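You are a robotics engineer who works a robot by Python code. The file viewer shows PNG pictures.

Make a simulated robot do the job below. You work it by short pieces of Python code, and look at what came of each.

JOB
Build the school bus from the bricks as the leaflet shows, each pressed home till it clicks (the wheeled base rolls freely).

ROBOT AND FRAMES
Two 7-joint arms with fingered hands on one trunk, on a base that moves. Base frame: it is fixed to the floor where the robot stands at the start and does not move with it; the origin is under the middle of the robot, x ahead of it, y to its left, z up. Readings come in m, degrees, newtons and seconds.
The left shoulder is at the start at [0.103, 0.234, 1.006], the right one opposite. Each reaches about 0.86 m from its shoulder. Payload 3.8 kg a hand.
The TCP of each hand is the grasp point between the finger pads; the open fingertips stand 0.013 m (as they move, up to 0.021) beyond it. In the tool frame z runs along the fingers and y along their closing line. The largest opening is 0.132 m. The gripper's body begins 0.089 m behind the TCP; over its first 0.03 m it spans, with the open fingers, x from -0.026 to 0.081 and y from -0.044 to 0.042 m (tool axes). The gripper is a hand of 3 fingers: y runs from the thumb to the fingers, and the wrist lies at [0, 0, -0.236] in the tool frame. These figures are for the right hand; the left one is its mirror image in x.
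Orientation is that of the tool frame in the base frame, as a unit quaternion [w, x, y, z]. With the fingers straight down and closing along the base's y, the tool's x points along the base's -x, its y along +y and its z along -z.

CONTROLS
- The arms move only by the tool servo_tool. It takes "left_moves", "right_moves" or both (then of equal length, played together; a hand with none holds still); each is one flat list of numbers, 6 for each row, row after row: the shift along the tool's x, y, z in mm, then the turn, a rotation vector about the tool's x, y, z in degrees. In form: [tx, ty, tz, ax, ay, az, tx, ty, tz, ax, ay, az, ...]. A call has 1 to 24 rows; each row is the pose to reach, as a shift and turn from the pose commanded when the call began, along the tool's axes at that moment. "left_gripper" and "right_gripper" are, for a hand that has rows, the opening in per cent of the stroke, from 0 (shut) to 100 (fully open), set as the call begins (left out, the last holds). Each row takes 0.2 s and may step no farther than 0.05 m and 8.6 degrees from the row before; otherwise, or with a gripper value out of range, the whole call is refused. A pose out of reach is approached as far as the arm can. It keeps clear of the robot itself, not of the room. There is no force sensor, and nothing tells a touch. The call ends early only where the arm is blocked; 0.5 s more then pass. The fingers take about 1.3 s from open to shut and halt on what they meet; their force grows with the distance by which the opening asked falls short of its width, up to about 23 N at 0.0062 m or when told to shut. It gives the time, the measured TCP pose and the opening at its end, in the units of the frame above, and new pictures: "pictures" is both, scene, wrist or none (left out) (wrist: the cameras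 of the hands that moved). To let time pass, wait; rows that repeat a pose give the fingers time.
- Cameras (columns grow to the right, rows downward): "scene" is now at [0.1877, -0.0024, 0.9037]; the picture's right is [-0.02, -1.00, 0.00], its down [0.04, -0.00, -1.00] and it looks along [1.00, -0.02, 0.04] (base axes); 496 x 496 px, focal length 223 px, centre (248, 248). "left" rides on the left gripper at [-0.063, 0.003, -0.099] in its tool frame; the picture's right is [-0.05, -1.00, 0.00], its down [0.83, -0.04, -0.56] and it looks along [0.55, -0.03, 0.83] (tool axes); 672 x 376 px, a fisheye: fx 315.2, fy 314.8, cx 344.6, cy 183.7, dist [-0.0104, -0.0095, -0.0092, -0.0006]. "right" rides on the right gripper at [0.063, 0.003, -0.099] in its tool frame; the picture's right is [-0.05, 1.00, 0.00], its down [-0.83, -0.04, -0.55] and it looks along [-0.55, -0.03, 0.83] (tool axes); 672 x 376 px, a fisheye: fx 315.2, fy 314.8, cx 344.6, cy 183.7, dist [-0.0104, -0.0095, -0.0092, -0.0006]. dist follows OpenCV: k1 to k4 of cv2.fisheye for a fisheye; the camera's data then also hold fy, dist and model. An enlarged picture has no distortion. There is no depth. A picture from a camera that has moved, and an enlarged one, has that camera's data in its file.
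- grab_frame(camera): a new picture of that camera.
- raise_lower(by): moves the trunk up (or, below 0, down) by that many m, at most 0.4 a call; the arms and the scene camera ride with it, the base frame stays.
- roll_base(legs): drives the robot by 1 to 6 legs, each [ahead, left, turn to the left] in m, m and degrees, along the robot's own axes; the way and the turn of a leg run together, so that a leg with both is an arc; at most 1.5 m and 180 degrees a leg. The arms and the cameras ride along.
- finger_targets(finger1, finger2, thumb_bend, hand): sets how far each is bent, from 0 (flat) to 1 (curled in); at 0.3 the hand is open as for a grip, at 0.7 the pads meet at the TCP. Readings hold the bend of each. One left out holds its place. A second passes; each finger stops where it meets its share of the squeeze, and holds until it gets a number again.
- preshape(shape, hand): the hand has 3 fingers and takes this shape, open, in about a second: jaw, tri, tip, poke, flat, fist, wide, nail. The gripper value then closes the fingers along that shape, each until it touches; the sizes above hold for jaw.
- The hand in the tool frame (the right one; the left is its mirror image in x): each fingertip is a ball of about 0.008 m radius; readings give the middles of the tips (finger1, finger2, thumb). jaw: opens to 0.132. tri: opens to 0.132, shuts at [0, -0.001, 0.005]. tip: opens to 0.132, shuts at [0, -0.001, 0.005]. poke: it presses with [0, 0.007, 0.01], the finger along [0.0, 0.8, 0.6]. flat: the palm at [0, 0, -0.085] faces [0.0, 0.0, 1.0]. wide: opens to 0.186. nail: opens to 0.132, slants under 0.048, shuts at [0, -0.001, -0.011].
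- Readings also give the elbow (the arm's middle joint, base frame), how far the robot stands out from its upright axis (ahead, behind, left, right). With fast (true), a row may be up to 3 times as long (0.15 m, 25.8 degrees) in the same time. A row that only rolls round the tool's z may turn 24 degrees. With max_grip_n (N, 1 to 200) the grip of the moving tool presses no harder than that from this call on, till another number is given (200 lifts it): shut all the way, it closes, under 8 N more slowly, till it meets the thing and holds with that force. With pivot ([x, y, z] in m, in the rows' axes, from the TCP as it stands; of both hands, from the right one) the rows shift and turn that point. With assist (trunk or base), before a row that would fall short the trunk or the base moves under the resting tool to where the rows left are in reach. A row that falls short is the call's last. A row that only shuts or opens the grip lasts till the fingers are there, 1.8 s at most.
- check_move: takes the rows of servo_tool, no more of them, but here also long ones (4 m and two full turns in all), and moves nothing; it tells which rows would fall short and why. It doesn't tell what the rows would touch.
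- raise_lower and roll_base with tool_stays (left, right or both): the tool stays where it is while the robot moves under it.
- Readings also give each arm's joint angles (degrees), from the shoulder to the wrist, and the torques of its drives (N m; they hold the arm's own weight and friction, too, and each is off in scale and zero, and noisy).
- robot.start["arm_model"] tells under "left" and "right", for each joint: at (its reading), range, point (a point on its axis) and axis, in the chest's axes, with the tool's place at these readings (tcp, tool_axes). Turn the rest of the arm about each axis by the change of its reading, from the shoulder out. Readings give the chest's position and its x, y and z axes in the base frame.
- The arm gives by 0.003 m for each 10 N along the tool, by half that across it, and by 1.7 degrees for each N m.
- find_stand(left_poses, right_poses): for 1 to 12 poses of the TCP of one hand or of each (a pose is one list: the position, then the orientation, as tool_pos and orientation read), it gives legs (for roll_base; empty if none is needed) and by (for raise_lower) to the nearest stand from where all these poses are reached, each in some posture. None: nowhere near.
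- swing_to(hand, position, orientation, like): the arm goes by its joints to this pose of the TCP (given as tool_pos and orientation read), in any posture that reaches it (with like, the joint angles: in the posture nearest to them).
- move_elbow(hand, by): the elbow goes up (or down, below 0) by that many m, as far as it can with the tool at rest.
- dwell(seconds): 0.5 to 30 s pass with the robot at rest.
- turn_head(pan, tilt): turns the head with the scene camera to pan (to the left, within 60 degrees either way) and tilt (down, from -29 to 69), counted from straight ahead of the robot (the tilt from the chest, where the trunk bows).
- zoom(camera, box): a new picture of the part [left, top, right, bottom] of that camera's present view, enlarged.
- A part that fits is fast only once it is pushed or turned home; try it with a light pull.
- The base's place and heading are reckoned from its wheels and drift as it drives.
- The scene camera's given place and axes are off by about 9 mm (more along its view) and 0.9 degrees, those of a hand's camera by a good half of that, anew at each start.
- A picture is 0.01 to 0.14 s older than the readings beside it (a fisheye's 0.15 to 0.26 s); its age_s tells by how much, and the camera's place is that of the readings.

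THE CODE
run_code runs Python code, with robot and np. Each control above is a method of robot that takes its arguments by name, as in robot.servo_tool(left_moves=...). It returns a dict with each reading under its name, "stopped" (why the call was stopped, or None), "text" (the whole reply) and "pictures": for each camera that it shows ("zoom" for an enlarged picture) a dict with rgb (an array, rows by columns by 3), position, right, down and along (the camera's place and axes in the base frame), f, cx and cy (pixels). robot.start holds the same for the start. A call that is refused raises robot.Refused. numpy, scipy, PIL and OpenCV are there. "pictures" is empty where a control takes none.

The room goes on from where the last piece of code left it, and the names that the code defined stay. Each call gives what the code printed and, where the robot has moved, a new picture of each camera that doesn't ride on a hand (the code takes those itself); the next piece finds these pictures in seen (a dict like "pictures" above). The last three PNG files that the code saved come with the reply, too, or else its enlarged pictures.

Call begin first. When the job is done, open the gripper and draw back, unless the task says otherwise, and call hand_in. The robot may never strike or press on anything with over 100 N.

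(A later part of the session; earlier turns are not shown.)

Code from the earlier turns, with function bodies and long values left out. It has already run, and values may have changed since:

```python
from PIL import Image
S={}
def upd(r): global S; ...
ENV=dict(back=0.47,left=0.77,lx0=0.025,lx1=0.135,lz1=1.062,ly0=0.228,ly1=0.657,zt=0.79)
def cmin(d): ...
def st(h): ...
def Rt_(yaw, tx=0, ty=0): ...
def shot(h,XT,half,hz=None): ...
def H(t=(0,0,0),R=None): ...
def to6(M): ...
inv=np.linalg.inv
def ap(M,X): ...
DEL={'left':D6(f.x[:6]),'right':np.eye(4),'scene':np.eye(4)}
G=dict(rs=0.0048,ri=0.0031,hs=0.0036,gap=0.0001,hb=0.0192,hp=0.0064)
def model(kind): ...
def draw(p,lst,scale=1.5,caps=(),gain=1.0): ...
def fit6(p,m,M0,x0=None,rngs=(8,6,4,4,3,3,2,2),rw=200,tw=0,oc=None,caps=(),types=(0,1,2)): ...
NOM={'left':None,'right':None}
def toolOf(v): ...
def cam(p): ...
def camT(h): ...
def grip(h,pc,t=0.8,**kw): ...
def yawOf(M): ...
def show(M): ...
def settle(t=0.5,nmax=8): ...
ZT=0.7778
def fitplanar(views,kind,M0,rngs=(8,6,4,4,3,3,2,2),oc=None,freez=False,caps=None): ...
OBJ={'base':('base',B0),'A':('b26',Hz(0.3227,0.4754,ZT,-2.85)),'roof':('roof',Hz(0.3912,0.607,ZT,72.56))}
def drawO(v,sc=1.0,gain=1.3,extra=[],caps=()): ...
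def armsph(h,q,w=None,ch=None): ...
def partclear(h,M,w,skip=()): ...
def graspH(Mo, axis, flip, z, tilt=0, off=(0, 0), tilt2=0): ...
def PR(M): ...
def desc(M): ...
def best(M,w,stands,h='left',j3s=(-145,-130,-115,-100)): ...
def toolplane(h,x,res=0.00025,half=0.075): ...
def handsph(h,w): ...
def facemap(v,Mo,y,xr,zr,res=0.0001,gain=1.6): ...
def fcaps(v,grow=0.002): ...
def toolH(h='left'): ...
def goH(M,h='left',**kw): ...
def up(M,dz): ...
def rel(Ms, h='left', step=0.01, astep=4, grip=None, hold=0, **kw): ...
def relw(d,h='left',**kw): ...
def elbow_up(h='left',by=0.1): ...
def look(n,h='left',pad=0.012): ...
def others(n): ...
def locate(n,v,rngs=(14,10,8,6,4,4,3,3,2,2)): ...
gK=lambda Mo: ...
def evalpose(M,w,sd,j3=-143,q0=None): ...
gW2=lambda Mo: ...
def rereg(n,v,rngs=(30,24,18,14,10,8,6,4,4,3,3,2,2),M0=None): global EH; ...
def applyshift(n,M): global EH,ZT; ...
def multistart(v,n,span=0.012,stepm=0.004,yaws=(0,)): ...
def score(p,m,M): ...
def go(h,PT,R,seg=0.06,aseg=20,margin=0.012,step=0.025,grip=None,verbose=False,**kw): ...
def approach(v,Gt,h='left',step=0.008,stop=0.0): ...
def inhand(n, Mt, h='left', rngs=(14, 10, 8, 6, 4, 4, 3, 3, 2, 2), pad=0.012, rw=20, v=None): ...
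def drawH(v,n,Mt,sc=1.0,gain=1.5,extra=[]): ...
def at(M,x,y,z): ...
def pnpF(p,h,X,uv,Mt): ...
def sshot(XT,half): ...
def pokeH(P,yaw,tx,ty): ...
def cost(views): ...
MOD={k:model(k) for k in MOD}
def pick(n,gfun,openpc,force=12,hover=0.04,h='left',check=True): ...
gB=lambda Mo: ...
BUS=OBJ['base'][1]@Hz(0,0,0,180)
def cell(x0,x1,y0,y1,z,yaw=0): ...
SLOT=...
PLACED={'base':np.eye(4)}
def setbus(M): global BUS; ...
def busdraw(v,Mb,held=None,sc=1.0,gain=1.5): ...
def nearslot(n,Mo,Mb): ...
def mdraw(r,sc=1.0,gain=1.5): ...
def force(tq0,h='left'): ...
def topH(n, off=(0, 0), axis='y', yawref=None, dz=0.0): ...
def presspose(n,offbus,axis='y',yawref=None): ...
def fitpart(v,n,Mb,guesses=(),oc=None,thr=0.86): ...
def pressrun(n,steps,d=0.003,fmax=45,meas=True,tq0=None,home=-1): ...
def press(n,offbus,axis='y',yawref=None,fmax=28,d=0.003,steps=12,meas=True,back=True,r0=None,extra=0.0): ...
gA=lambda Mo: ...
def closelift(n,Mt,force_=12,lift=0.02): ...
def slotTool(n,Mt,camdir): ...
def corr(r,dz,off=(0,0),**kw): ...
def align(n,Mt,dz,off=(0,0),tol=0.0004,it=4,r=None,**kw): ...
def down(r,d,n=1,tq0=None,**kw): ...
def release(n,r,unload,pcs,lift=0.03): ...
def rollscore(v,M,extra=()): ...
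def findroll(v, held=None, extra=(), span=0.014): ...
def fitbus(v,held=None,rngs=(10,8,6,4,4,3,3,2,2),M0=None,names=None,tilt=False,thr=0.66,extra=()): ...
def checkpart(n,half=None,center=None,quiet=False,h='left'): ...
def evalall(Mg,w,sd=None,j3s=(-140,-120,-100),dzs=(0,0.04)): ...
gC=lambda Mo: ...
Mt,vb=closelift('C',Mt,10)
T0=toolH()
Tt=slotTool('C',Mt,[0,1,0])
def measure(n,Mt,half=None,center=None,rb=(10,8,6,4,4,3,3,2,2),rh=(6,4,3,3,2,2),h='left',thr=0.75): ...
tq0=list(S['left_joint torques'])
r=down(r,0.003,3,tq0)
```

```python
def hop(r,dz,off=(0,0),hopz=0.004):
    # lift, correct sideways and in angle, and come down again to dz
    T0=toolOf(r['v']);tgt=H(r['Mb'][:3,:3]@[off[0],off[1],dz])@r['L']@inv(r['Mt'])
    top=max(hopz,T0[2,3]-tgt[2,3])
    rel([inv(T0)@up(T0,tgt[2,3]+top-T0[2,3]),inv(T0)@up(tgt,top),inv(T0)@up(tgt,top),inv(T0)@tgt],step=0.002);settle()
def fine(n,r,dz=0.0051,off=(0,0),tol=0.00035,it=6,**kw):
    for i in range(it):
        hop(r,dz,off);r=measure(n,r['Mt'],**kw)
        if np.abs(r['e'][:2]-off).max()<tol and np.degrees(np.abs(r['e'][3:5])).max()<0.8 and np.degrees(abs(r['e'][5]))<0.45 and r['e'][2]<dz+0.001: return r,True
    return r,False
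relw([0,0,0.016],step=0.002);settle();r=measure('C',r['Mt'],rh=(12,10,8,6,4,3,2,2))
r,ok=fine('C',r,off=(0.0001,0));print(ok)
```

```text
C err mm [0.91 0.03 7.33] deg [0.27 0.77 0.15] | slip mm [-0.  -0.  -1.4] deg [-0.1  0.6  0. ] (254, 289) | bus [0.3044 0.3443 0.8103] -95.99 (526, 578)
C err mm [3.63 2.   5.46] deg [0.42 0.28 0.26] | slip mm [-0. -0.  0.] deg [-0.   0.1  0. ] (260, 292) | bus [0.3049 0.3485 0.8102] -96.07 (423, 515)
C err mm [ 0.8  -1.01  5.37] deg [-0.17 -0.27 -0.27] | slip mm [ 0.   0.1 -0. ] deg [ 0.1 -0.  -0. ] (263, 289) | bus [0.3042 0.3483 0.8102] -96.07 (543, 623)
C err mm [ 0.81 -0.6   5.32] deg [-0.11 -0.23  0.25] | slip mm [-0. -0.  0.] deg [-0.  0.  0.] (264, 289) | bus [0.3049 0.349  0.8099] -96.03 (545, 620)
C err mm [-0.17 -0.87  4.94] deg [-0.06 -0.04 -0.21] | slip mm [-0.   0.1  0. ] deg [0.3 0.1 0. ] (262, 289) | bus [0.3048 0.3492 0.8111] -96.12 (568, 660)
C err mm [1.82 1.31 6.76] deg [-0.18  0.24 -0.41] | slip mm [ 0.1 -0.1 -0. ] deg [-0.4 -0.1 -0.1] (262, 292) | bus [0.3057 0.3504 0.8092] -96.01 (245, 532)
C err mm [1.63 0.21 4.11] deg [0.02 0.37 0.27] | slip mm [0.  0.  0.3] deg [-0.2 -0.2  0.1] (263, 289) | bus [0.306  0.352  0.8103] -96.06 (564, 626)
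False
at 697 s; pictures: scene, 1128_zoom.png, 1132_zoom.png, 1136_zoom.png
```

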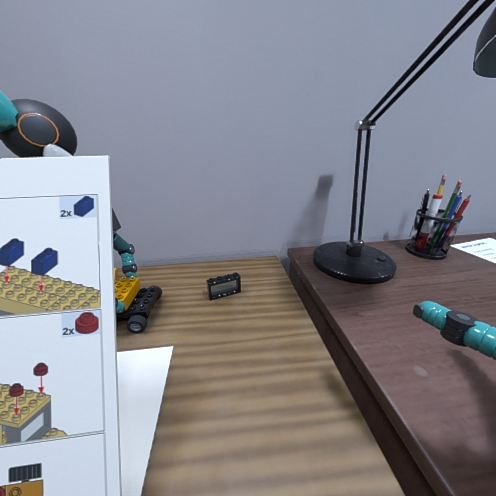

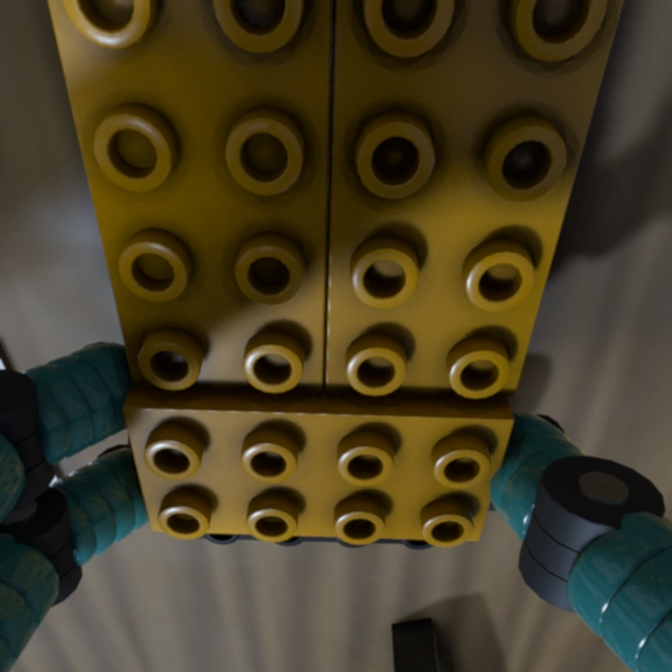

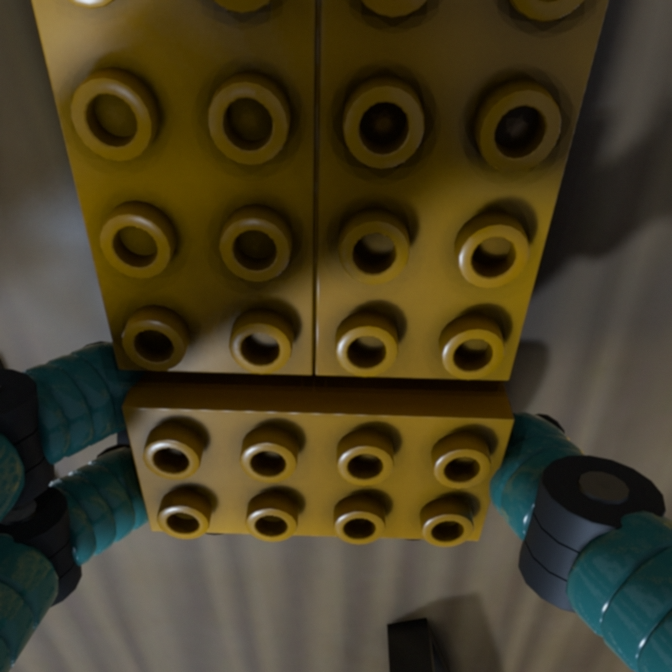

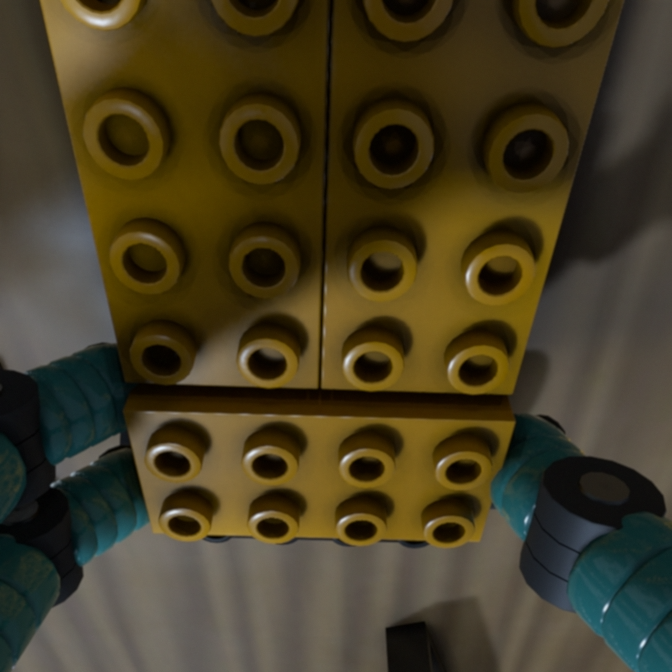

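```python
def relb(ds,**kw):
    # cumulative shifts in bus axes (mm), no turn
    Rb=toolH()[:3,:3].T@BUS[:3,:3];return rel([H(Rb@np.array(d,float)/1000) for d in ds],**kw)
def attempt(n,r,push=(0,0),hopz=3.0,gain=0.8,off=(0,0),load=0.0,**kw):
    # from contact (or just above): up, sideways, then down (slanting by push); load = extra mm downward
    e=r['e']*1000;c=-gain*(e[:2]-np.array(off));p=np.array(push,float);dz=4.1-e[2]
    c0=np.where(p!=0,-p*0.25,c);c1=np.where(p!=0,c+p*0.5,c)
    relb([[0,0,hopz],[*c0,hopz],[*c0,hopz],[*c1,dz-load]],step=0.001);settle()
    return measure(n,r['Mt'],**kw)
r=attempt('C',r,push=(-2,0),load=0.5);print(S['left_joint torques'])
```

```text
C err mm [ 1.95 -0.74  4.17] deg [0.15 0.52 0.21] | slip mm [-0.1 -0.  -0.1] deg [-0.1  0.1 -0. ] (265, 287) | bus [0.3062 0.3542 0.8099] -96.05 (532, 618)
[10.73, 3.79, 5.33, -1.27, -0.06, -0.14, -0.09]
at 700 s; pictures: scene, 1141_zoom.png
```

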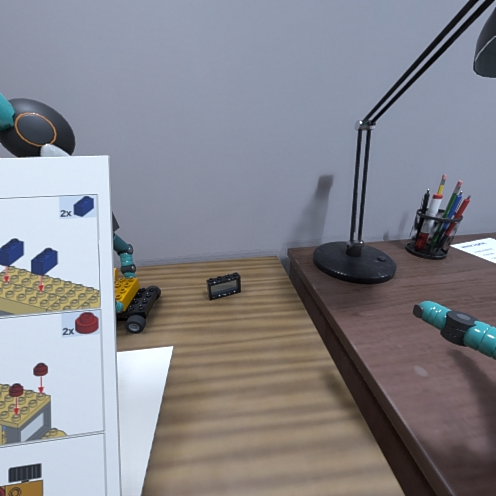

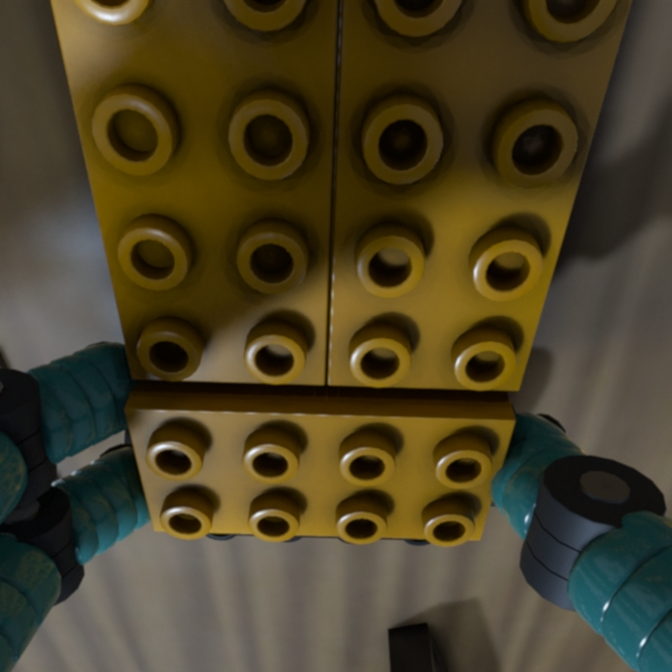

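```python
def steer(n,r,off=(0,0),zend=4.2,dzs=1.2,gain=0.8,ramp=None,verbose=False,**kw):
    import io,contextlib
    log=[]
    for i in range(25):
        e=r['e']*1000;log.append(tuple(e[:3].round(2)))
        if e[2]<zend+0.15 or (i>2 and e[2]<4.6 and log[-2][2]-e[2]<0.1 and log[-3][2]-e[2]<0.3): break
        dz=min(dzs*(1 if e[2]<9 else 1.5),max(0.6,(e[2]-zend)*0.7));zn=e[2]-dz
        o=np.array(off,float)+(0 if ramp is None else np.array(ramp)*np.clip((zn-5.5)/5,0,1))
        c=np.clip(-gain*(e[:2]-o),-1.3*dz,1.3*dz)
        relb([[c[0],c[1],-dz]],step=0.002);settle()
        with contextlib.redirect_stdout(io.StringIO()) as f_: r=measure(n,r['Mt'],**kw)
        if verbose: print(f_.getvalue(),end='')
    print(' '.join('(%.1f %.1f %.1f)'%l for l in log));print(f_.getvalue(),end='');return r
relb([[1.0,0,3],[2.5,0,9]],step=0.002);settle();r=measure('C',r['Mt'])
if np.degrees(np.abs(r['e'][3:])).max()>0.7: corr(r,0.014,(0.002,0),step=0.002);r=measure('C',r['Mt'])
r=steer('C',r,off=(0.1,0),ramp=(1.2,0))
```

```text
C err mm [ 4.35 -0.32 11.08] deg [0.36 0.36 0.22] | slip mm [ 0.  -0.  -0.2] deg [0.1 0.1 0. ] (275, 325) | bus [0.305  0.3542 0.8108] -96.02 (466, 527)
(4.3 -0.3 11.1) (2.1 -0.3 9.4) (1.1 -0.2 6.9) (0.5 0.4 6.3) (2.0 1.4 4.8) (1.2 -0.5 4.8) (1.1 -0.5 4.2)
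C err mm [ 1.05 -0.54  4.16] deg [-0.16 -0.01  0.09] | slip mm [-0.  -0.   0.1] deg [-0.4  0.1  0.1] (265, 290) | bus [0.3055 0.3568 0.8102] -95.97 (502, 610)
at 712 s; pictures: scene, 1162_zoom.png, 1166_zoom.png, 1170_zoom.png
```

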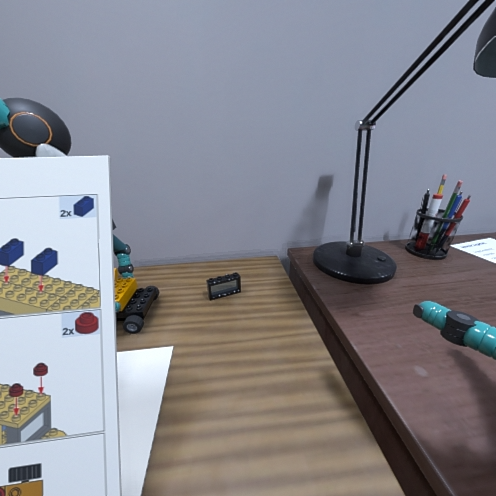

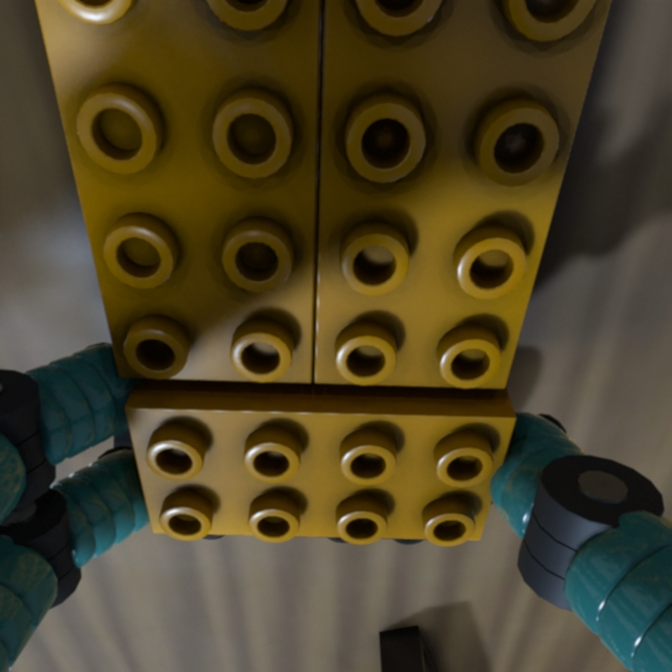

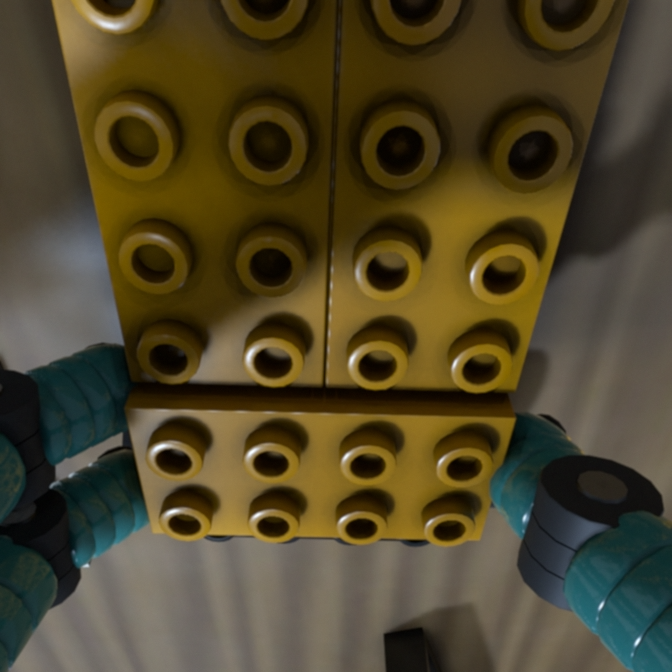

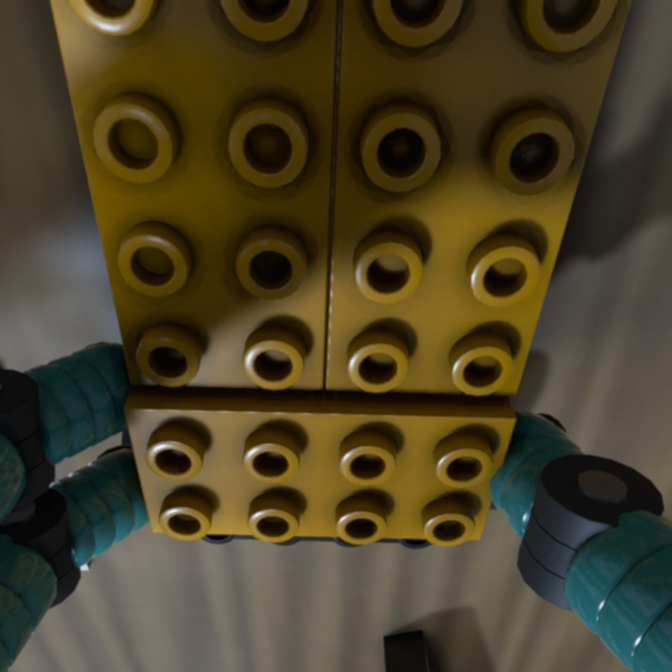

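```python
tq0=list(S['left_joint torques'])
r=down(r,0.003,3,tq0)
```

```text
C err mm [ 1.   -0.01  4.01] deg [-0.15  0.62 -0.03] | slip mm [ 0.1 -0.2  0.3] deg [-0.7  0.1 -0. ] (263, 290) | bus [0.3059 0.357  0.8097] -96.07 (565, 639)
   F 2.8 w 0.0575
C err mm [ 0.12 -0.04  3.3 ] deg [ 0.08 -0.31  0.05] | slip mm [0.3 0.1 0.4] deg [0.8 0.2 0.1] (263, 288) | bus [0.3064 0.3549 0.8104] -96.13 (589, 679)
   F 7.7 w 0.0575
C err mm [ 0.15 -0.06  3.18] deg [ 0.17 -0.41 -0.02] | slip mm [ 0.1 -0.   0.2] deg [-0.  -0.  -0.1] (259, 288) | bus [0.3065 0.3547 0.8105] -96.05 (586, 679)
   F 11.2 w 0.0575
at 718 s; pictures: scene, 1175_zoom.png, 1179_zoom.png, 1183_zoom.png
```

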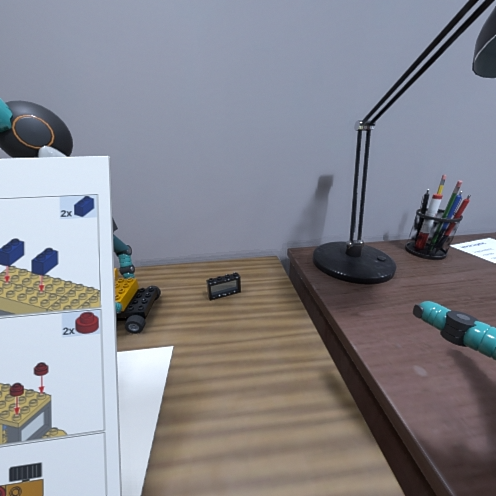

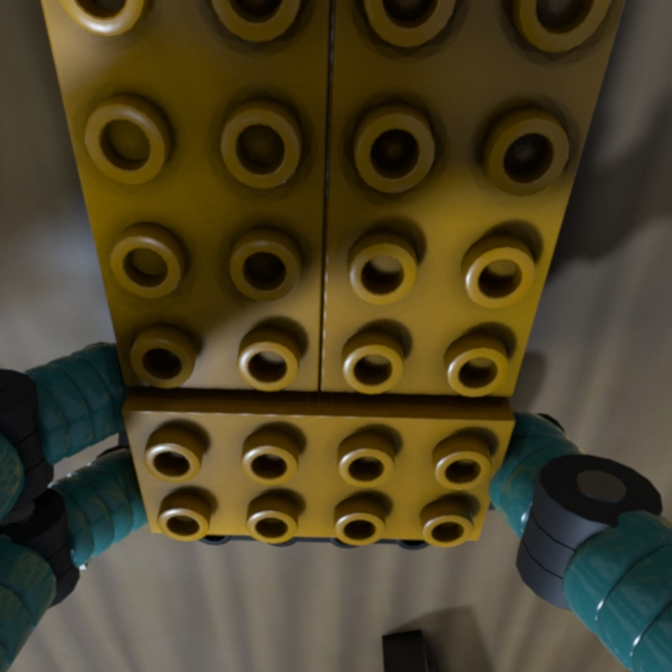

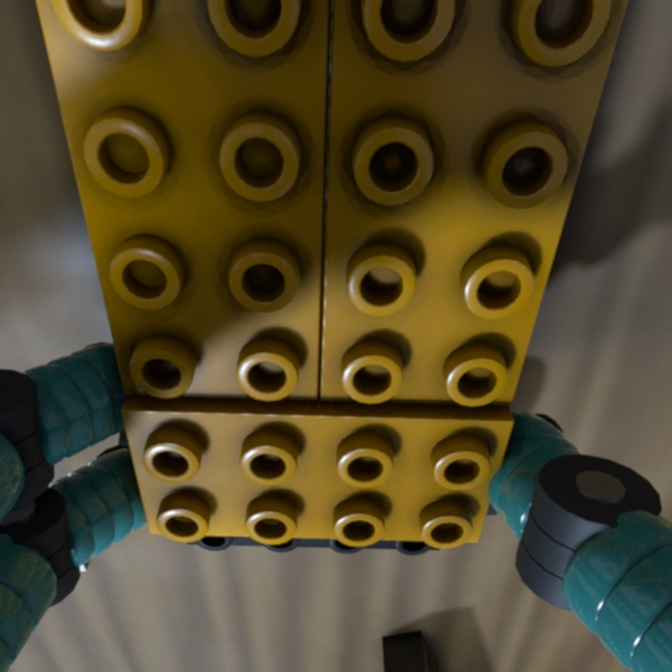

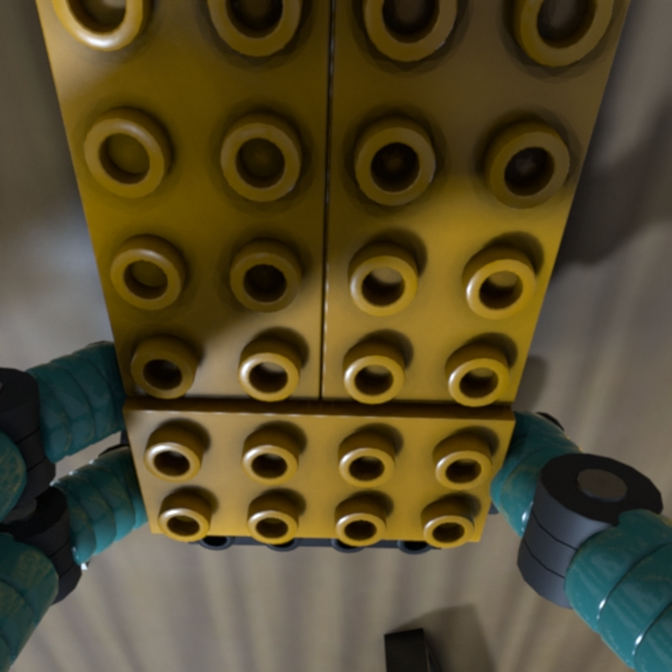

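```python
r=down(r,0.003,3,tq0)
r=release('C',r,0.012,(52,60))
grip('left',0,max_grip_n=23)
r=press('C',(0.0,0.0),axis='x',fmax=30,d=0.004,steps=9)
Image.fromarray(mdraw(r,1.0)).save('a.png')
```

```text
C err mm [ 0.09 -0.03  2.81] deg [ 0.42 -0.43  0.02] | slip mm [ 0.4 -0.   0.5] deg [0.1 0.2 0. ] (260, 289) | bus [0.3061 0.3538 0.8109] -96.05 (589, 684)
   F 15.6 w 0.058
C err mm [ 0.1  -0.02  0.22] deg [ 0.23 -0.14  0.1 ] | slip mm [ 0.2 -0.1  0.2] deg [-0.7  0.  -0.2] (257, 286) | bus [0.3058 0.3541 0.8108] -95.96 (647, 724)
   F 16.7 w 0.058
C err mm [0.04 0.   0.07] deg [ 0.02 -0.03  0.05] | slip mm [ 0.1 -0.1  0.6] deg [-0.2 -0.3 -0.1] (249, 287) | bus [0.306  0.3527 0.8099] -96.01 (638, 722)
   F 22.8 w 0.0578
C err mm [ 0.07 -0.07  0.  ] deg [-0.14 -0.03  0.06] | slip mm [ 0.   0.1 -1.4] deg [0.4 0.2 0.1] (245, 270) | bus [0.3051 0.3562 0.8104] -95.85 (608, 733)
C seat(bus axes) mm [0.03 0.04 0.15] deg [ 0.08 -0.11  0.17] (286, 315) | bus [0.3058 0.3571 0.8107] -95.77 (641, 722)
C seat(bus axes) mm [-0.08 -0.04  0.1 ] deg [-0.12  0.2   0.02] (109, 125) | bus [0.3059 0.3572 0.8107] -95.71 (513, 587)
  F 0.5 tcpz 0.8492 tips [ 0.001   0.0038  0.0027  0.0036 -0.0012  0.0009]
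C seat(bus axes) mm [ 0.37  0.06 -0.18] deg [-0.23 -0.44  0.04] (73, 81) | bus [0.3054 0.356  0.8102] -95.76 (418, 507)
  F 3.6 tcpz 0.8449 tips [ 0.001   0.0038  0.0027  0.0036 -0.0012  0.0009]
C seat(bus axes) mm [ 0.26  0.08 -0.23] deg [-0.21 -0.15  0.06] (63, 67) | bus [0.3063 0.3558 0.8104] -95.71 (403, 494)
  F 11.1 tcpz 0.8456 tips [ 0.0006  0.0027  0.0013  0.0029 -0.0012  0.0009]
C seat(bus axes) mm [ 0.24  0.06 -0.21] deg [-0.28 -0.09  0.02] (64, 67) | bus [0.3049 0.3559 0.8109] -95.81 (392, 490)
  F 17.5 tcpz 0.8441 tips [ 0.0007  0.0044  0.0013  0.0029 -0.0012  0.0009]
C seat(bus axes) mm [ 0.15  0.08 -0.25] deg [-0.18  0.11  0.08] (63, 67) | bus [0.3058 0.3552 0.8099] -95.71 (406, 492)
  F 22.0 tcpz 0.844 tips [ 0.0007  0.0044  0.0013  0.0029 -0.0012  0.0009]
C seat(bus axes) mm [ 0.08  0.11 -0.26] deg [-0.1   0.24  0.12] (63, 66) | bus [0.3058 0.3548 0.8099] -95.67 (398, 488)
  F 30.6 tcpz 0.8444 tips [ 0.0007  0.0044  0.0013  0.0029 -0.0012  0.0009]
C seat(bus axes) mm [ 0.06  0.1  -0.25] deg [-0.2   0.28  0.07] (64, 66) | bus [0.3049 0.3532 0.8099] -95.74 (417, 500)
C seat(bus axes) mm [ 0.35  0.09 -0.2 ] deg [ 0.05 -0.42  0.14] (98, 106) | bus [0.3058 0.356  0.8104] -95.73 (404, 494)
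at 760 s; pictures: scene, a.png
```

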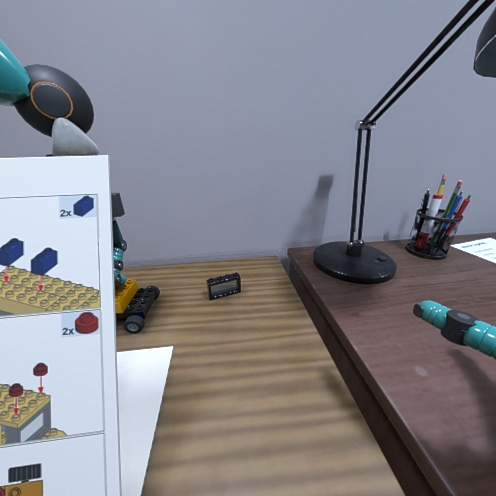

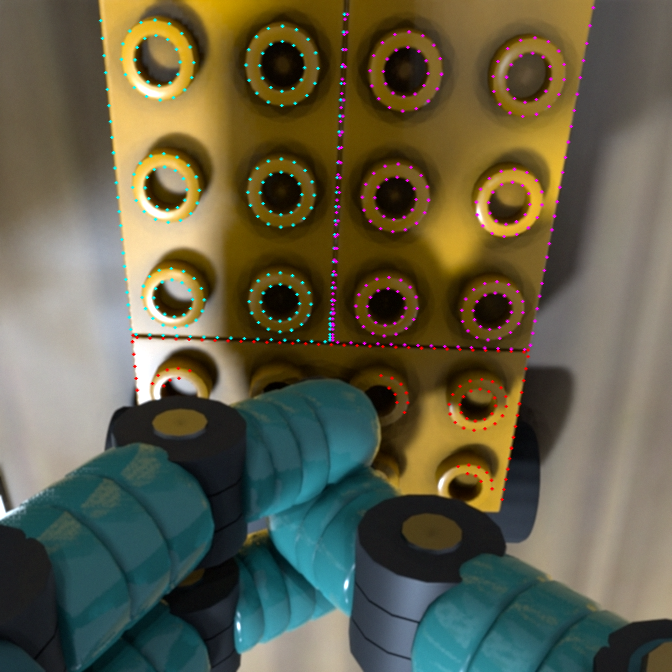

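```python
PLACED['C']=inv(r['Mb'])@r['L'];setbus(BUS)
relw([0,0,0.04],step=0.01);grip('left',60)
gS=lambda Mo:graspH(Mo,'x',1,0.0124,22,off=(0,0.0017))
Gt=gS(OBJ['slope'][1]);print(desc(Gt),cmin(partclear('left',Gt,0.079,['slope'])),evalall(Gt,0.079))
print(ap(inv(OBJ['slope'][1])@Gt,np.array([[-0.012,0.039,0.005],[0.012,0.039,0.005],[0,-0.039,0.004]])))
print(go('left',[0.35,0.40,0.90],Rt_(130)));elbow_up()
print(goH(up(Gt,0.05)));settle();st('left')
v=look('slope');M=locate('slope',v)
Image.fromarray(draw(v,[(MOD['slope'],inv(cam(v))@M)],1.4,gain=1.3,caps=fcaps(v))).save('a.png')
```

```text
p [0.4239 0.4144 0.7948] z [ 0.37  0.05 -0.93] cam side [-0.92 -0.13 -0.37] ('A', 0.012) [None, (-120, (0.029, 'back'), 171, 87), (-100, (0.029, 'back'), 167, 87)]
[[ 0.039  -0.0094  0.0079]
 [ 0.039   0.0128  0.0169]
 [-0.039   0.0013  0.0133]]
True
left T [0.3484 0.4006 0.9005] z [-0.002  0.002 -1.   ] yaw 129.7 elb [0.155 0.532 1.324] w 0.0784 q [122.0, 69.2, -142.9, 91.6, -55.3, 48.5, 79.7] ('back', 0.079)
True
left T [0.4257 0.4155 0.8445] z [ 0.373  0.052 -0.926] yaw -172.6 elb [0.161 0.563 1.247] w 0.0784 q [99.3, 72.9, -120.0, 91.7, -102.5, 41.8, 167.5] ('back', 0.028)
slope xyz [0.4241 0.4168 0.7783] yaw -82.43 tilt(zaxis) [0. 0.] shift mm [0.1 2.4 0.5] [(207, 264)]
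at 777 s; pictures: scene, a.png
```

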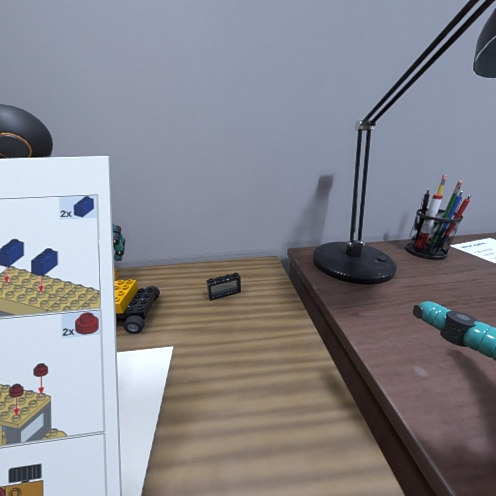

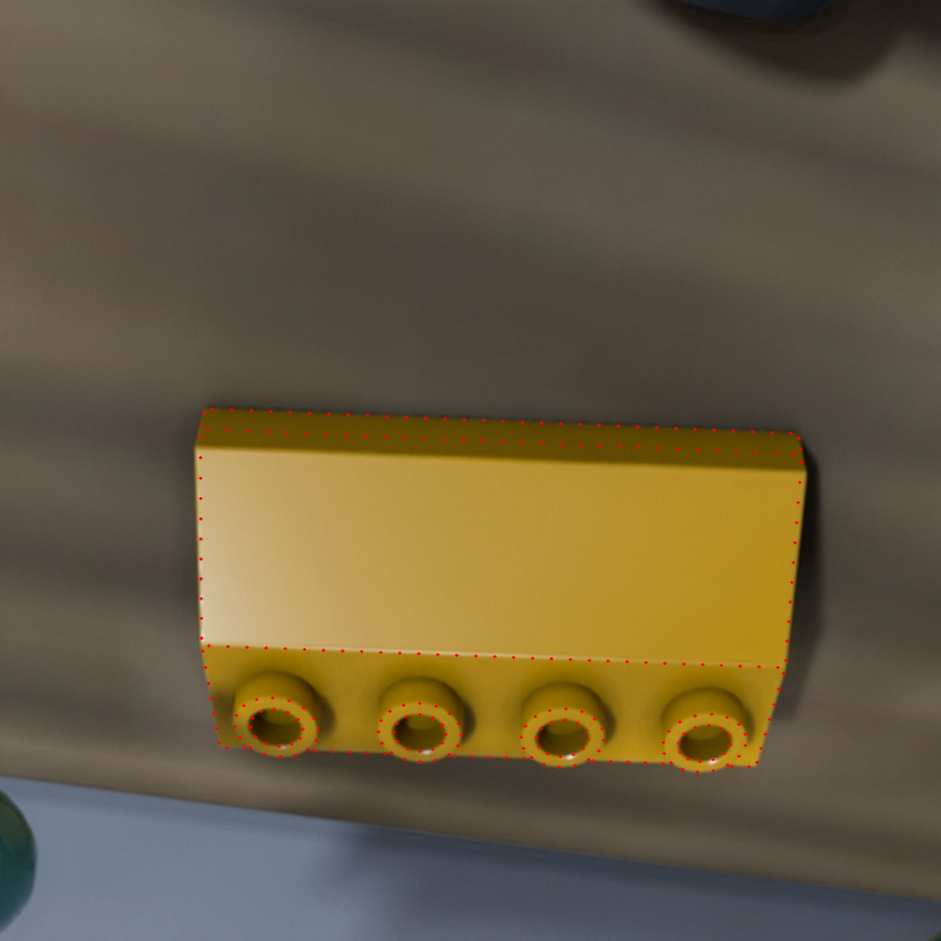

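```python
G['hl']=0.0064;MOD['slope']=model('slope')
gS=lambda Mo:graspH(Mo,'x',1,0.0124,20,off=(0,0.0008))
Mt,v2=pick('slope',gS,60);print(ap(inv(Mt),np.array(S['left_fingertips'])))
Image.fromarray(drawH(v2,'slope',Mt)).save('a.png')
```

```text
slope xyz [0.4243 0.4149 0.7785] yaw -82.43 tilt(zaxis) [0. 0.] shift mm [0.2 0.6 0.7] [(148, 264)]
parts ('A', 0.017)
left T [0.4247 0.4138 0.7979] z [ 0.338  0.036 -0.94 ] yaw -172.0 elb [0.172 0.553 1.217] w 0.0787 q [93.0, 68.8, -118.7, 85.9, -100.5, 37.8, 166.1] ('back', 0.028)
slope xyz [0.4242 0.4151 0.7776] yaw -82.40 tilt(zaxis) [0. 0.] shift mm [-0.1  0.1 -0.2] [(107, 258)]
err in tool mm [-1.85 -1.49  2.68] [0.56 0.11 0.59]
slope xyz [0.4239 0.4147 0.7785] yaw -82.34 tilt(zaxis) [0. 0.] shift mm [-0.4 -0.2  0.7] [(102, 258)]
err in tool mm [-2.15 -0.67  2.17]
[[ 0.0484 -0.0092  0.011 ]
 [ 0.0479  0.0131  0.0193]
 [-0.047   0.0019  0.0154]]
at 784 s; pictures: scene, a.png
```

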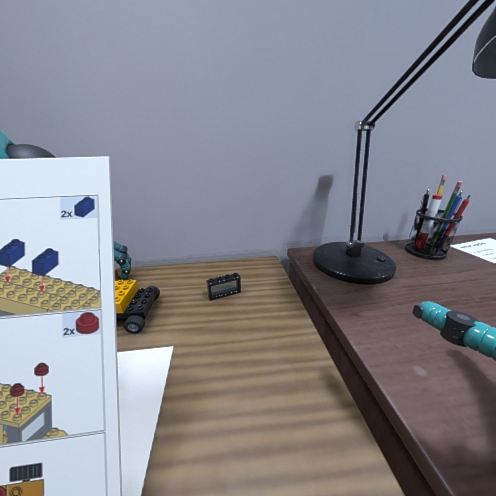

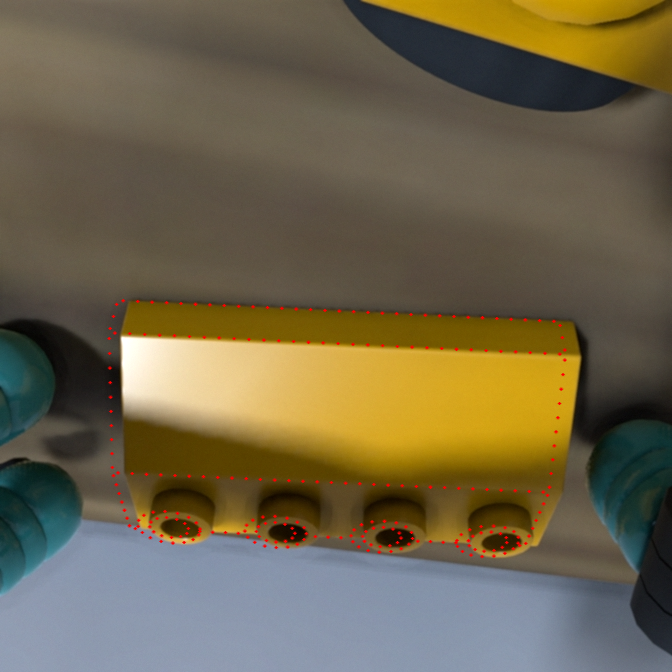

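```python
def locate(n,v,rngs=(14,10,8,6,4,4,3,3,2,2),thr=0.75):
    k,M0=OBJ[n];caps=fcaps(v);cf=lambda v:caps;M,q=fitplanar([v],k,M0,rngs=rngs,freez=True,caps=cf,oc=others(n))
    if q[0][0]/q[0][1]<thr:
        Mb_=M
        for d in[(.0017,0,0),(-.0017,0,0),(0,.0017,0),(0,-.0017,0),(.003,0,0),(-.003,0,0),(0,.003,0),(0,-.003,0)]:
            M2,q2=fitplanar([v],k,Mb_@H(d),rngs=(8,6,4,3,3,2,2),freez=True,caps=cf,oc=others(n))
            if q2[0][0]/q2[0][1]>q[0][0]/q[0][1]: M,q=M2,q2
            if q[0][0]/q[0][1]>thr+0.08:break
    print(n,show(M),'shift mm',((M[:3,3]-M0[:3,3])*1000).round(1),q);return M
relw([0,0,0.035],step=0.005);settle()
gS=lambda Mo:graspH(Mo,'x',1,0.0109,8,off=(0,0.0016))
Gt=gS(OBJ['slope'][1]);print(ap(inv(OBJ['slope'][1])@Gt,np.array([[-0.012,0.039,0.005],[0.012,0.039,0.005],[0,-0.039,0.004]])))
print(goH(up(Gt,0.03)));settle();st('left')
Mt,v2=pick('slope',gS,60);print(ap(inv(Mt),np.array(S['left_fingertips'])))
Image.fromarray(drawH(v2,'slope',Mt)).save('a.png')
```

```text
[[ 0.039  -0.0103  0.0092]
 [ 0.039   0.0135  0.0126]
 [-0.039   0.0015  0.0119]]
True
left T [0.4257 0.4151 0.8213] z [ 0.139  0.021 -0.99 ] yaw -172.6 elb [0.178 0.542 1.216] w 0.0797 q [92.2, 67.5, -112.1, 74.4, -76.2, 50.4, 140.3] ('back', 0.015)
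slope xyz [0.4244 0.4169 0.7774] yaw -82.28 tilt(zaxis) [0. 0.] shift mm [ 0.1  2.  -0.4] [(217, 272)]
parts ('R2', 0.018)
left T [0.424  0.4166 0.7965] z [ 0.138  0.011 -0.99 ] yaw -172.3 elb [0.18  0.541 1.2  ] w 0.0798 q [88.9, 65.9, -111.7, 72.2, -75.9, 47.8, 139.5] ('back', 0.016)
slope xyz [0.4235 0.4158 0.7781] yaw -82.27 tilt(zaxis) [0. 0.] shift mm [-0.9 -1.1  0.3] [(211, 264)]
err in tool mm [-0.52  0.32  1.85] [0.45 0.11 0.07]
slope xyz [0.4233 0.4176 0.7778] yaw -82.29 tilt(zaxis) [0. 0.] shift mm [-1.1  0.7 -0. ] [(211, 264)]
err in tool mm [-0.45 -0.46  1.42]
[[ 0.0472 -0.0097  0.0112]
 [ 0.0476  0.0136  0.014 ]
 [-0.0472  0.0016  0.0126]]
at 793 s; pictures: scene, a.png
```

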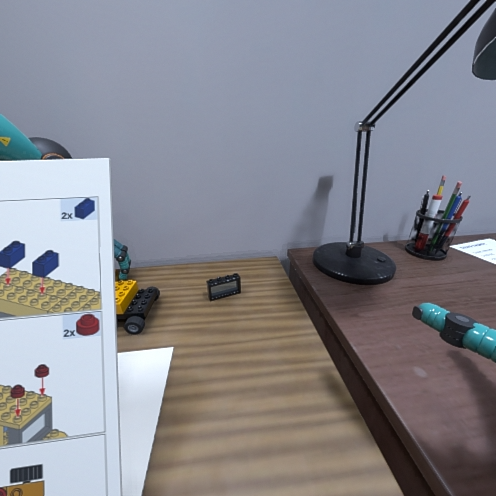

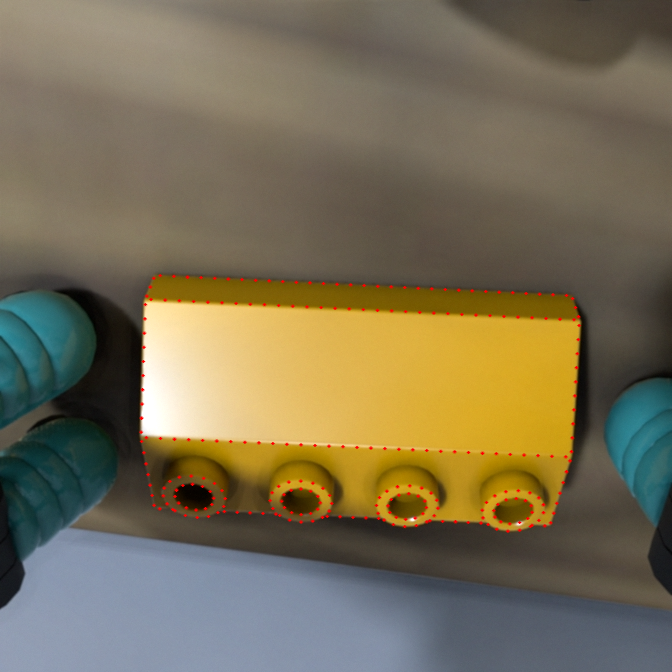

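```python
dzc=0.0023
DEL['left']=inv(NOM['left'])@H([0,0,-dzc])@NOM['left']@DEL['left']
for k in OBJ: OBJ[k]=(OBJ[k][0],up(OBJ[k][1],dzc))
ZT+=dzc;ENV['zt']=ZT;BUS=up(BUS,dzc);setbus(BUS);Mt=H([0,0,-dzc])@Mt
relw([0,0,0.002],step=0.001);settle()
Mt,v2=inhand('slope',Mt,rngs=(8,6,4,3,2,2));print(ap(inv(Mt),np.array(S['left_fingertips'])))
Mt,vb=closelift('slope',Mt,9)
upd(robot.dwell(seconds=5));Mt,vb=inhand('slope',Mt,rngs=(8,6,4,3,2,2))
Image.fromarray(drawH(vb,'slope',Mt)).save('a.png')
```

```text
inhand slope d mm [ 0.12 -0.18 -0.8 ] deg [-0.32 -0.41  0.2 ] (219, 264) | world xyz [0.4236 0.4167 0.7805] yaw -82.15 tilt(zaxis) [ 0.27 -0.06]
[[ 0.048  -0.01    0.0091]
 [ 0.0477  0.0139  0.0123]
 [-0.0472  0.0022  0.0115]]
width 0.0588
inhand slope d mm [-0.08 -0.24  0.61] deg [-0.92 -0.04  0.08] (200, 241) | world xyz [0.4234 0.4166 0.7803] yaw -82.05 tilt(zaxis) [1.23 0.13]
inhand slope d mm [-0.4  -0.38  0.06] deg [-0.81  0.16  0.08] (185, 239) | world xyz [0.4224 0.4181 0.8001] yaw -81.96 tilt(zaxis) [ 1.97 -0.22]
width 0.0588 tips in part [[0.0385, -0.0093, 0.0087], [0.0383, 0.0148, 0.0127], [-0.0377, 0.0029, 0.0112]]
inhand slope d mm [0.02 0.01 0.  ] deg [ 0.11 -0.01 -0.01] (190, 240) | world xyz [0.4224 0.418  0.8   ] yaw -81.97 tilt(zaxis) [ 1.86 -0.23]
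at 807 s; pictures: scene, a.png
```

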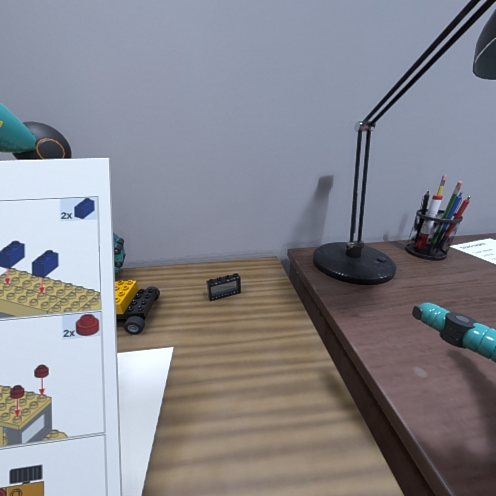

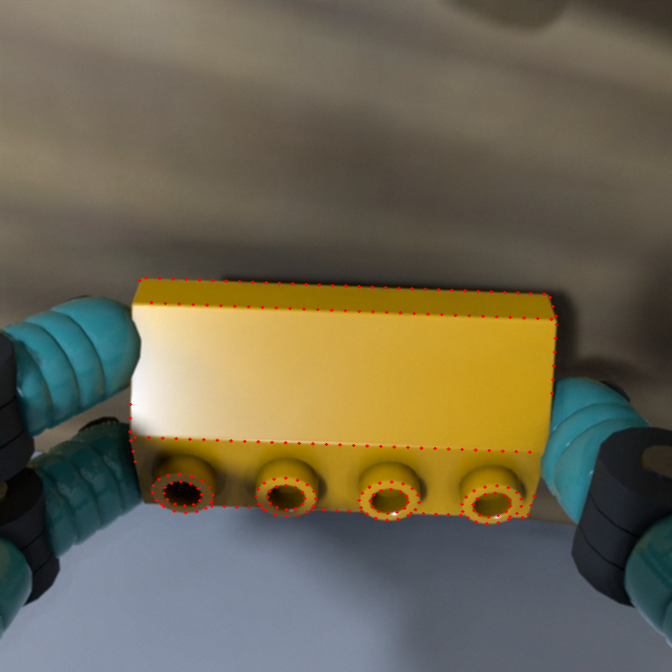

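```python
T0=toolH();print(goH(at(T0,0.39,0.41,0.875)))
Tt=slotTool('slope',Mt,[0,-1,0]);print(desc(Tt))
for yw in(110,20,-60): print(go('left',[0.335,0.33,0.88],Rt_(yw),aseg=25))
print(goH(H(BUS[:3,:3]@[0.004,0.001,0.028])@Tt));settle();st('left')
r=measure('slope',Mt,rb=(14,10,8,6,4,4,3,3,2,2),rh=(10,8,6,4,3,2,2))
r=align('slope',r['Mt'],0.022,(0.004,0.001),tol=0.0012,r=r)
print(ap(inv(r['Mt']),np.array(S['left_fingertips'])))
Image.fromarray(mdraw(r,1.3)).save('a.png')
```

```text
True
p [0.3005 0.2939 0.8269] z [ 0.02  0.17 -0.99] cam side [-0.1  -0.98 -0.17]
True
True
True
True
left T [0.2987 0.2895 0.8546] z [ 0.025  0.168 -0.985] yaw -96.1 elb [0.191 0.498 1.222] w 0.059 q [95.9, 59.9, -101.9, 96.4, -88.2, 71.2, -110.1] ('leaf', 0.075)
slope err mm [ 3.2  -0.58 26.43] deg [ 0.89 -0.33 -0.38] | slip mm [-0.3 -0.2  0.2] deg [-0.2 -0.7 -0.3] (199, 240) | bus [0.3047 0.355  0.8134] -95.75 (783, 916)
slope err mm [ 4.94  1.39 22.1 ] deg [ 0.24  0.21 -0.12] | slip mm [0.  0.1 0. ] deg [ 0.4 -0.  -0. ] (196, 240) | bus [0.3046 0.356  0.8133] -95.69 (669, 750)
[[ 0.0379 -0.0088  0.0073]
 [ 0.039   0.0149  0.0127]
 [-0.0373  0.0028  0.0114]]
at 826 s; pictures: scene, a.png
```

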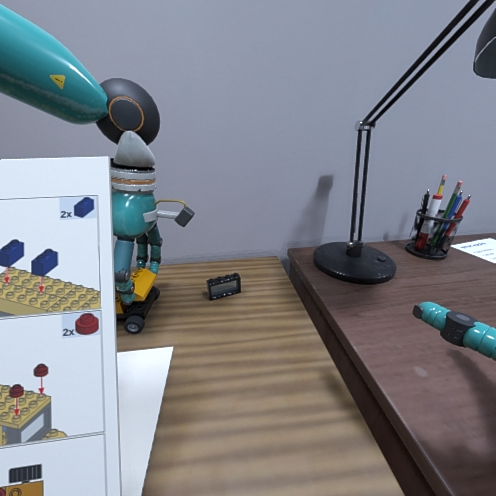

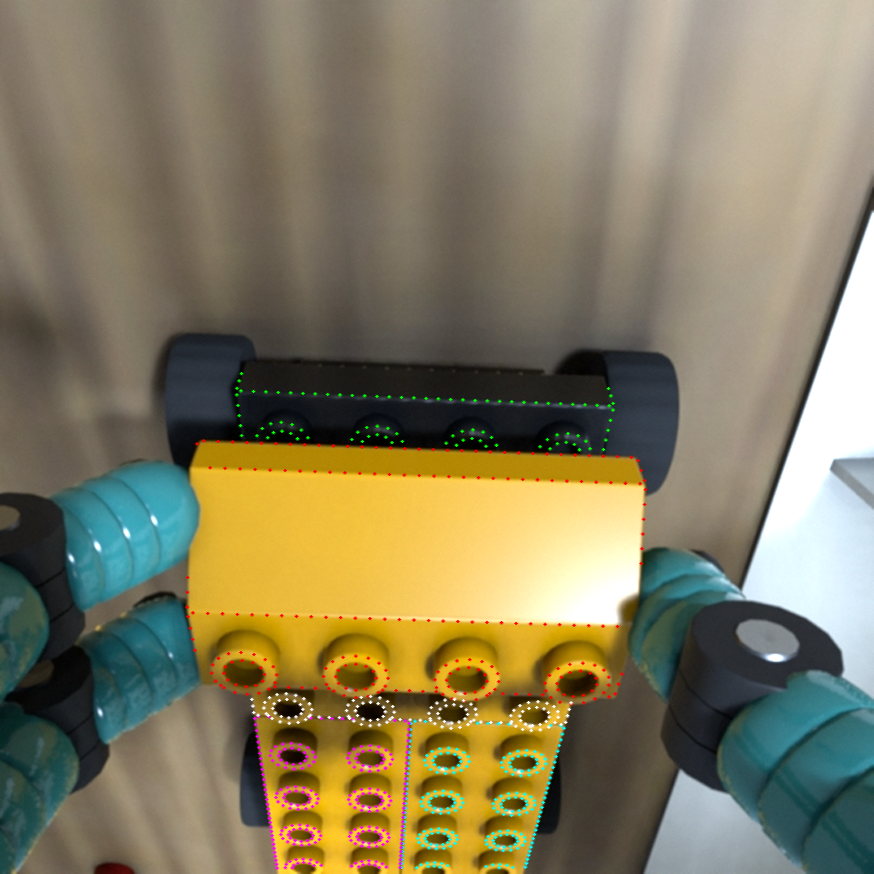

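```python
corr(r,0.013,(0.0035,0.0012),step=0.002);r=measure('slope',r['Mt'])
r=steer('slope',r,off=(0.3,0.8),ramp=(2.2,0.4),dzs=1.0)
Image.fromarray(mdraw(r,1.0)).save('a.png')
```

```text
slope err mm [ 4.03  2.93 13.33] deg [-0.44  0.68  0.08] | slip mm [-0.   0.1  0. ] deg [0.4 0.1 0.1] (205, 241) | bus [0.305  0.3557 0.8136] -95.77 (560, 613)
(4.0 2.9 13.3) (4.0 1.0 11.7) (0.9 1.2 10.1) (3.0 1.1 9.3) (0.5 1.4 7.2) (1.5 0.3 6.2) (-0.3 0.4 5.7) (-0.3 1.4 4.6) (0.4 1.4 4.5) (-0.1 0.0 3.8)
slope err mm [-0.12  0.01  3.81] deg [-0.38  0.5  -0.16] | slip mm [ 0.   0.  -0.1] deg [0.2 0.  0.1] (207, 240) | bus [0.3053 0.356  0.8132] -95.34 (513, 551)
at 842 s; pictures: scene, a.png
```

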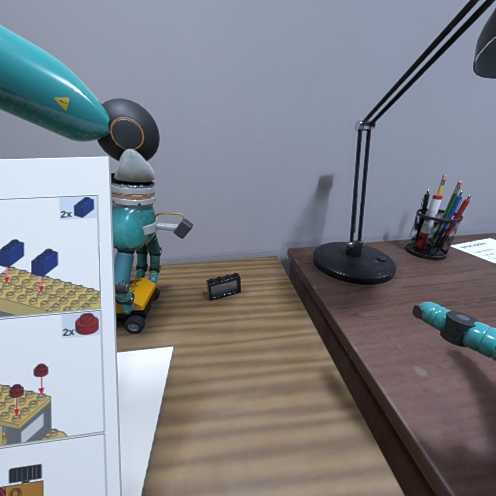

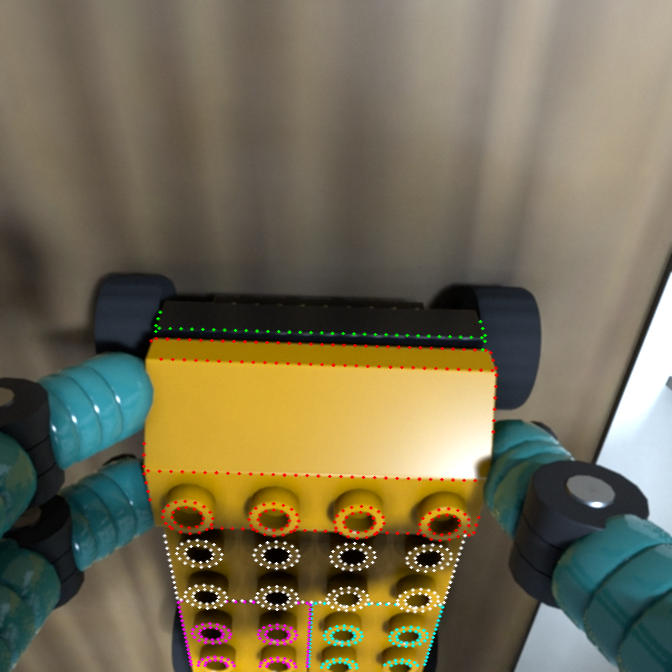

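```python
tq0=list(S['left_joint torques'])
r=down(r,0.003,1,tq0)
grip('left',0,max_grip_n=19)
for i in range(7):
    r=down(r,0.003,1,tq0)
    if force(tq0)>24 or (r['e'][2]<0.0004 and force(tq0)>19): break
print(i,ap(inv(r['Mt']),np.array(S['left_fingertips'])))
Image.fromarray(mdraw(r,1.0)).save('a.png')
```

```text
slope err mm [ 0.73 -0.04  3.72] deg [ 0.02 -0.73 -0.16] | slip mm [ 0.2 -0.2  0.7] deg [-1.1 -0.2  0.1] (210, 239) | bus [0.3049 0.3555 0.8122] -95.17 (459, 519)
   F 6.6 w 0.059
slope err mm [0.72 0.01 3.51] deg [-0.16 -0.82 -0.3 ] | slip mm [0.2 0.  0.4] deg [-0.   0.2 -0.1] (208, 237) | bus [0.3057 0.3549 0.8124] -95.19 (481, 540)
   F 9.0 w 0.058
slope err mm [0.69 0.03 3.29] deg [-0.22 -0.96 -0.24] | slip mm [ 0.1 -0.1  0.3] deg [-0.2  0.1  0. ] (208, 236) | bus [0.305  0.3526 0.8128] -95.28 (489, 545)
   F 13.8 w 0.0577
slope err mm [0.71 0.   3.03] deg [-0.41 -1.44 -0.09] | slip mm [-0.1 -0.1  0.6] deg [-0.4  0.2  0.2] (208, 234) | bus [0.3056 0.3538 0.813 ] -95.29 (489, 536)
   F 18.0 w 0.0582
slope err mm [ 0.37 -0.06  0.19] deg [-0.28 -1.77  0.12] | slip mm [-0.2 -0.2  0.3] deg [-0.3 -0.1  0.2] (203, 235) | bus [0.305  0.3532 0.8125] -95.26 (468, 507)
   F 18.7 w 0.0581
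slope err mm [ 0.21 -0.05  0.02] deg [-0.13 -1.51  0.14] | slip mm [-0.2  0.   0.4] deg [ 0.2 -0.1  0. ] (204, 235) | bus [0.3054 0.3529 0.8135] -95.3 (449, 492)
   F 20.5 w 0.0581
4 [[ 0.038  -0.009   0.0054]
 [ 0.0372  0.0138  0.01  ]
 [-0.0366  0.0036  0.0094]]
at 855 s; pictures: scene, a.png
```

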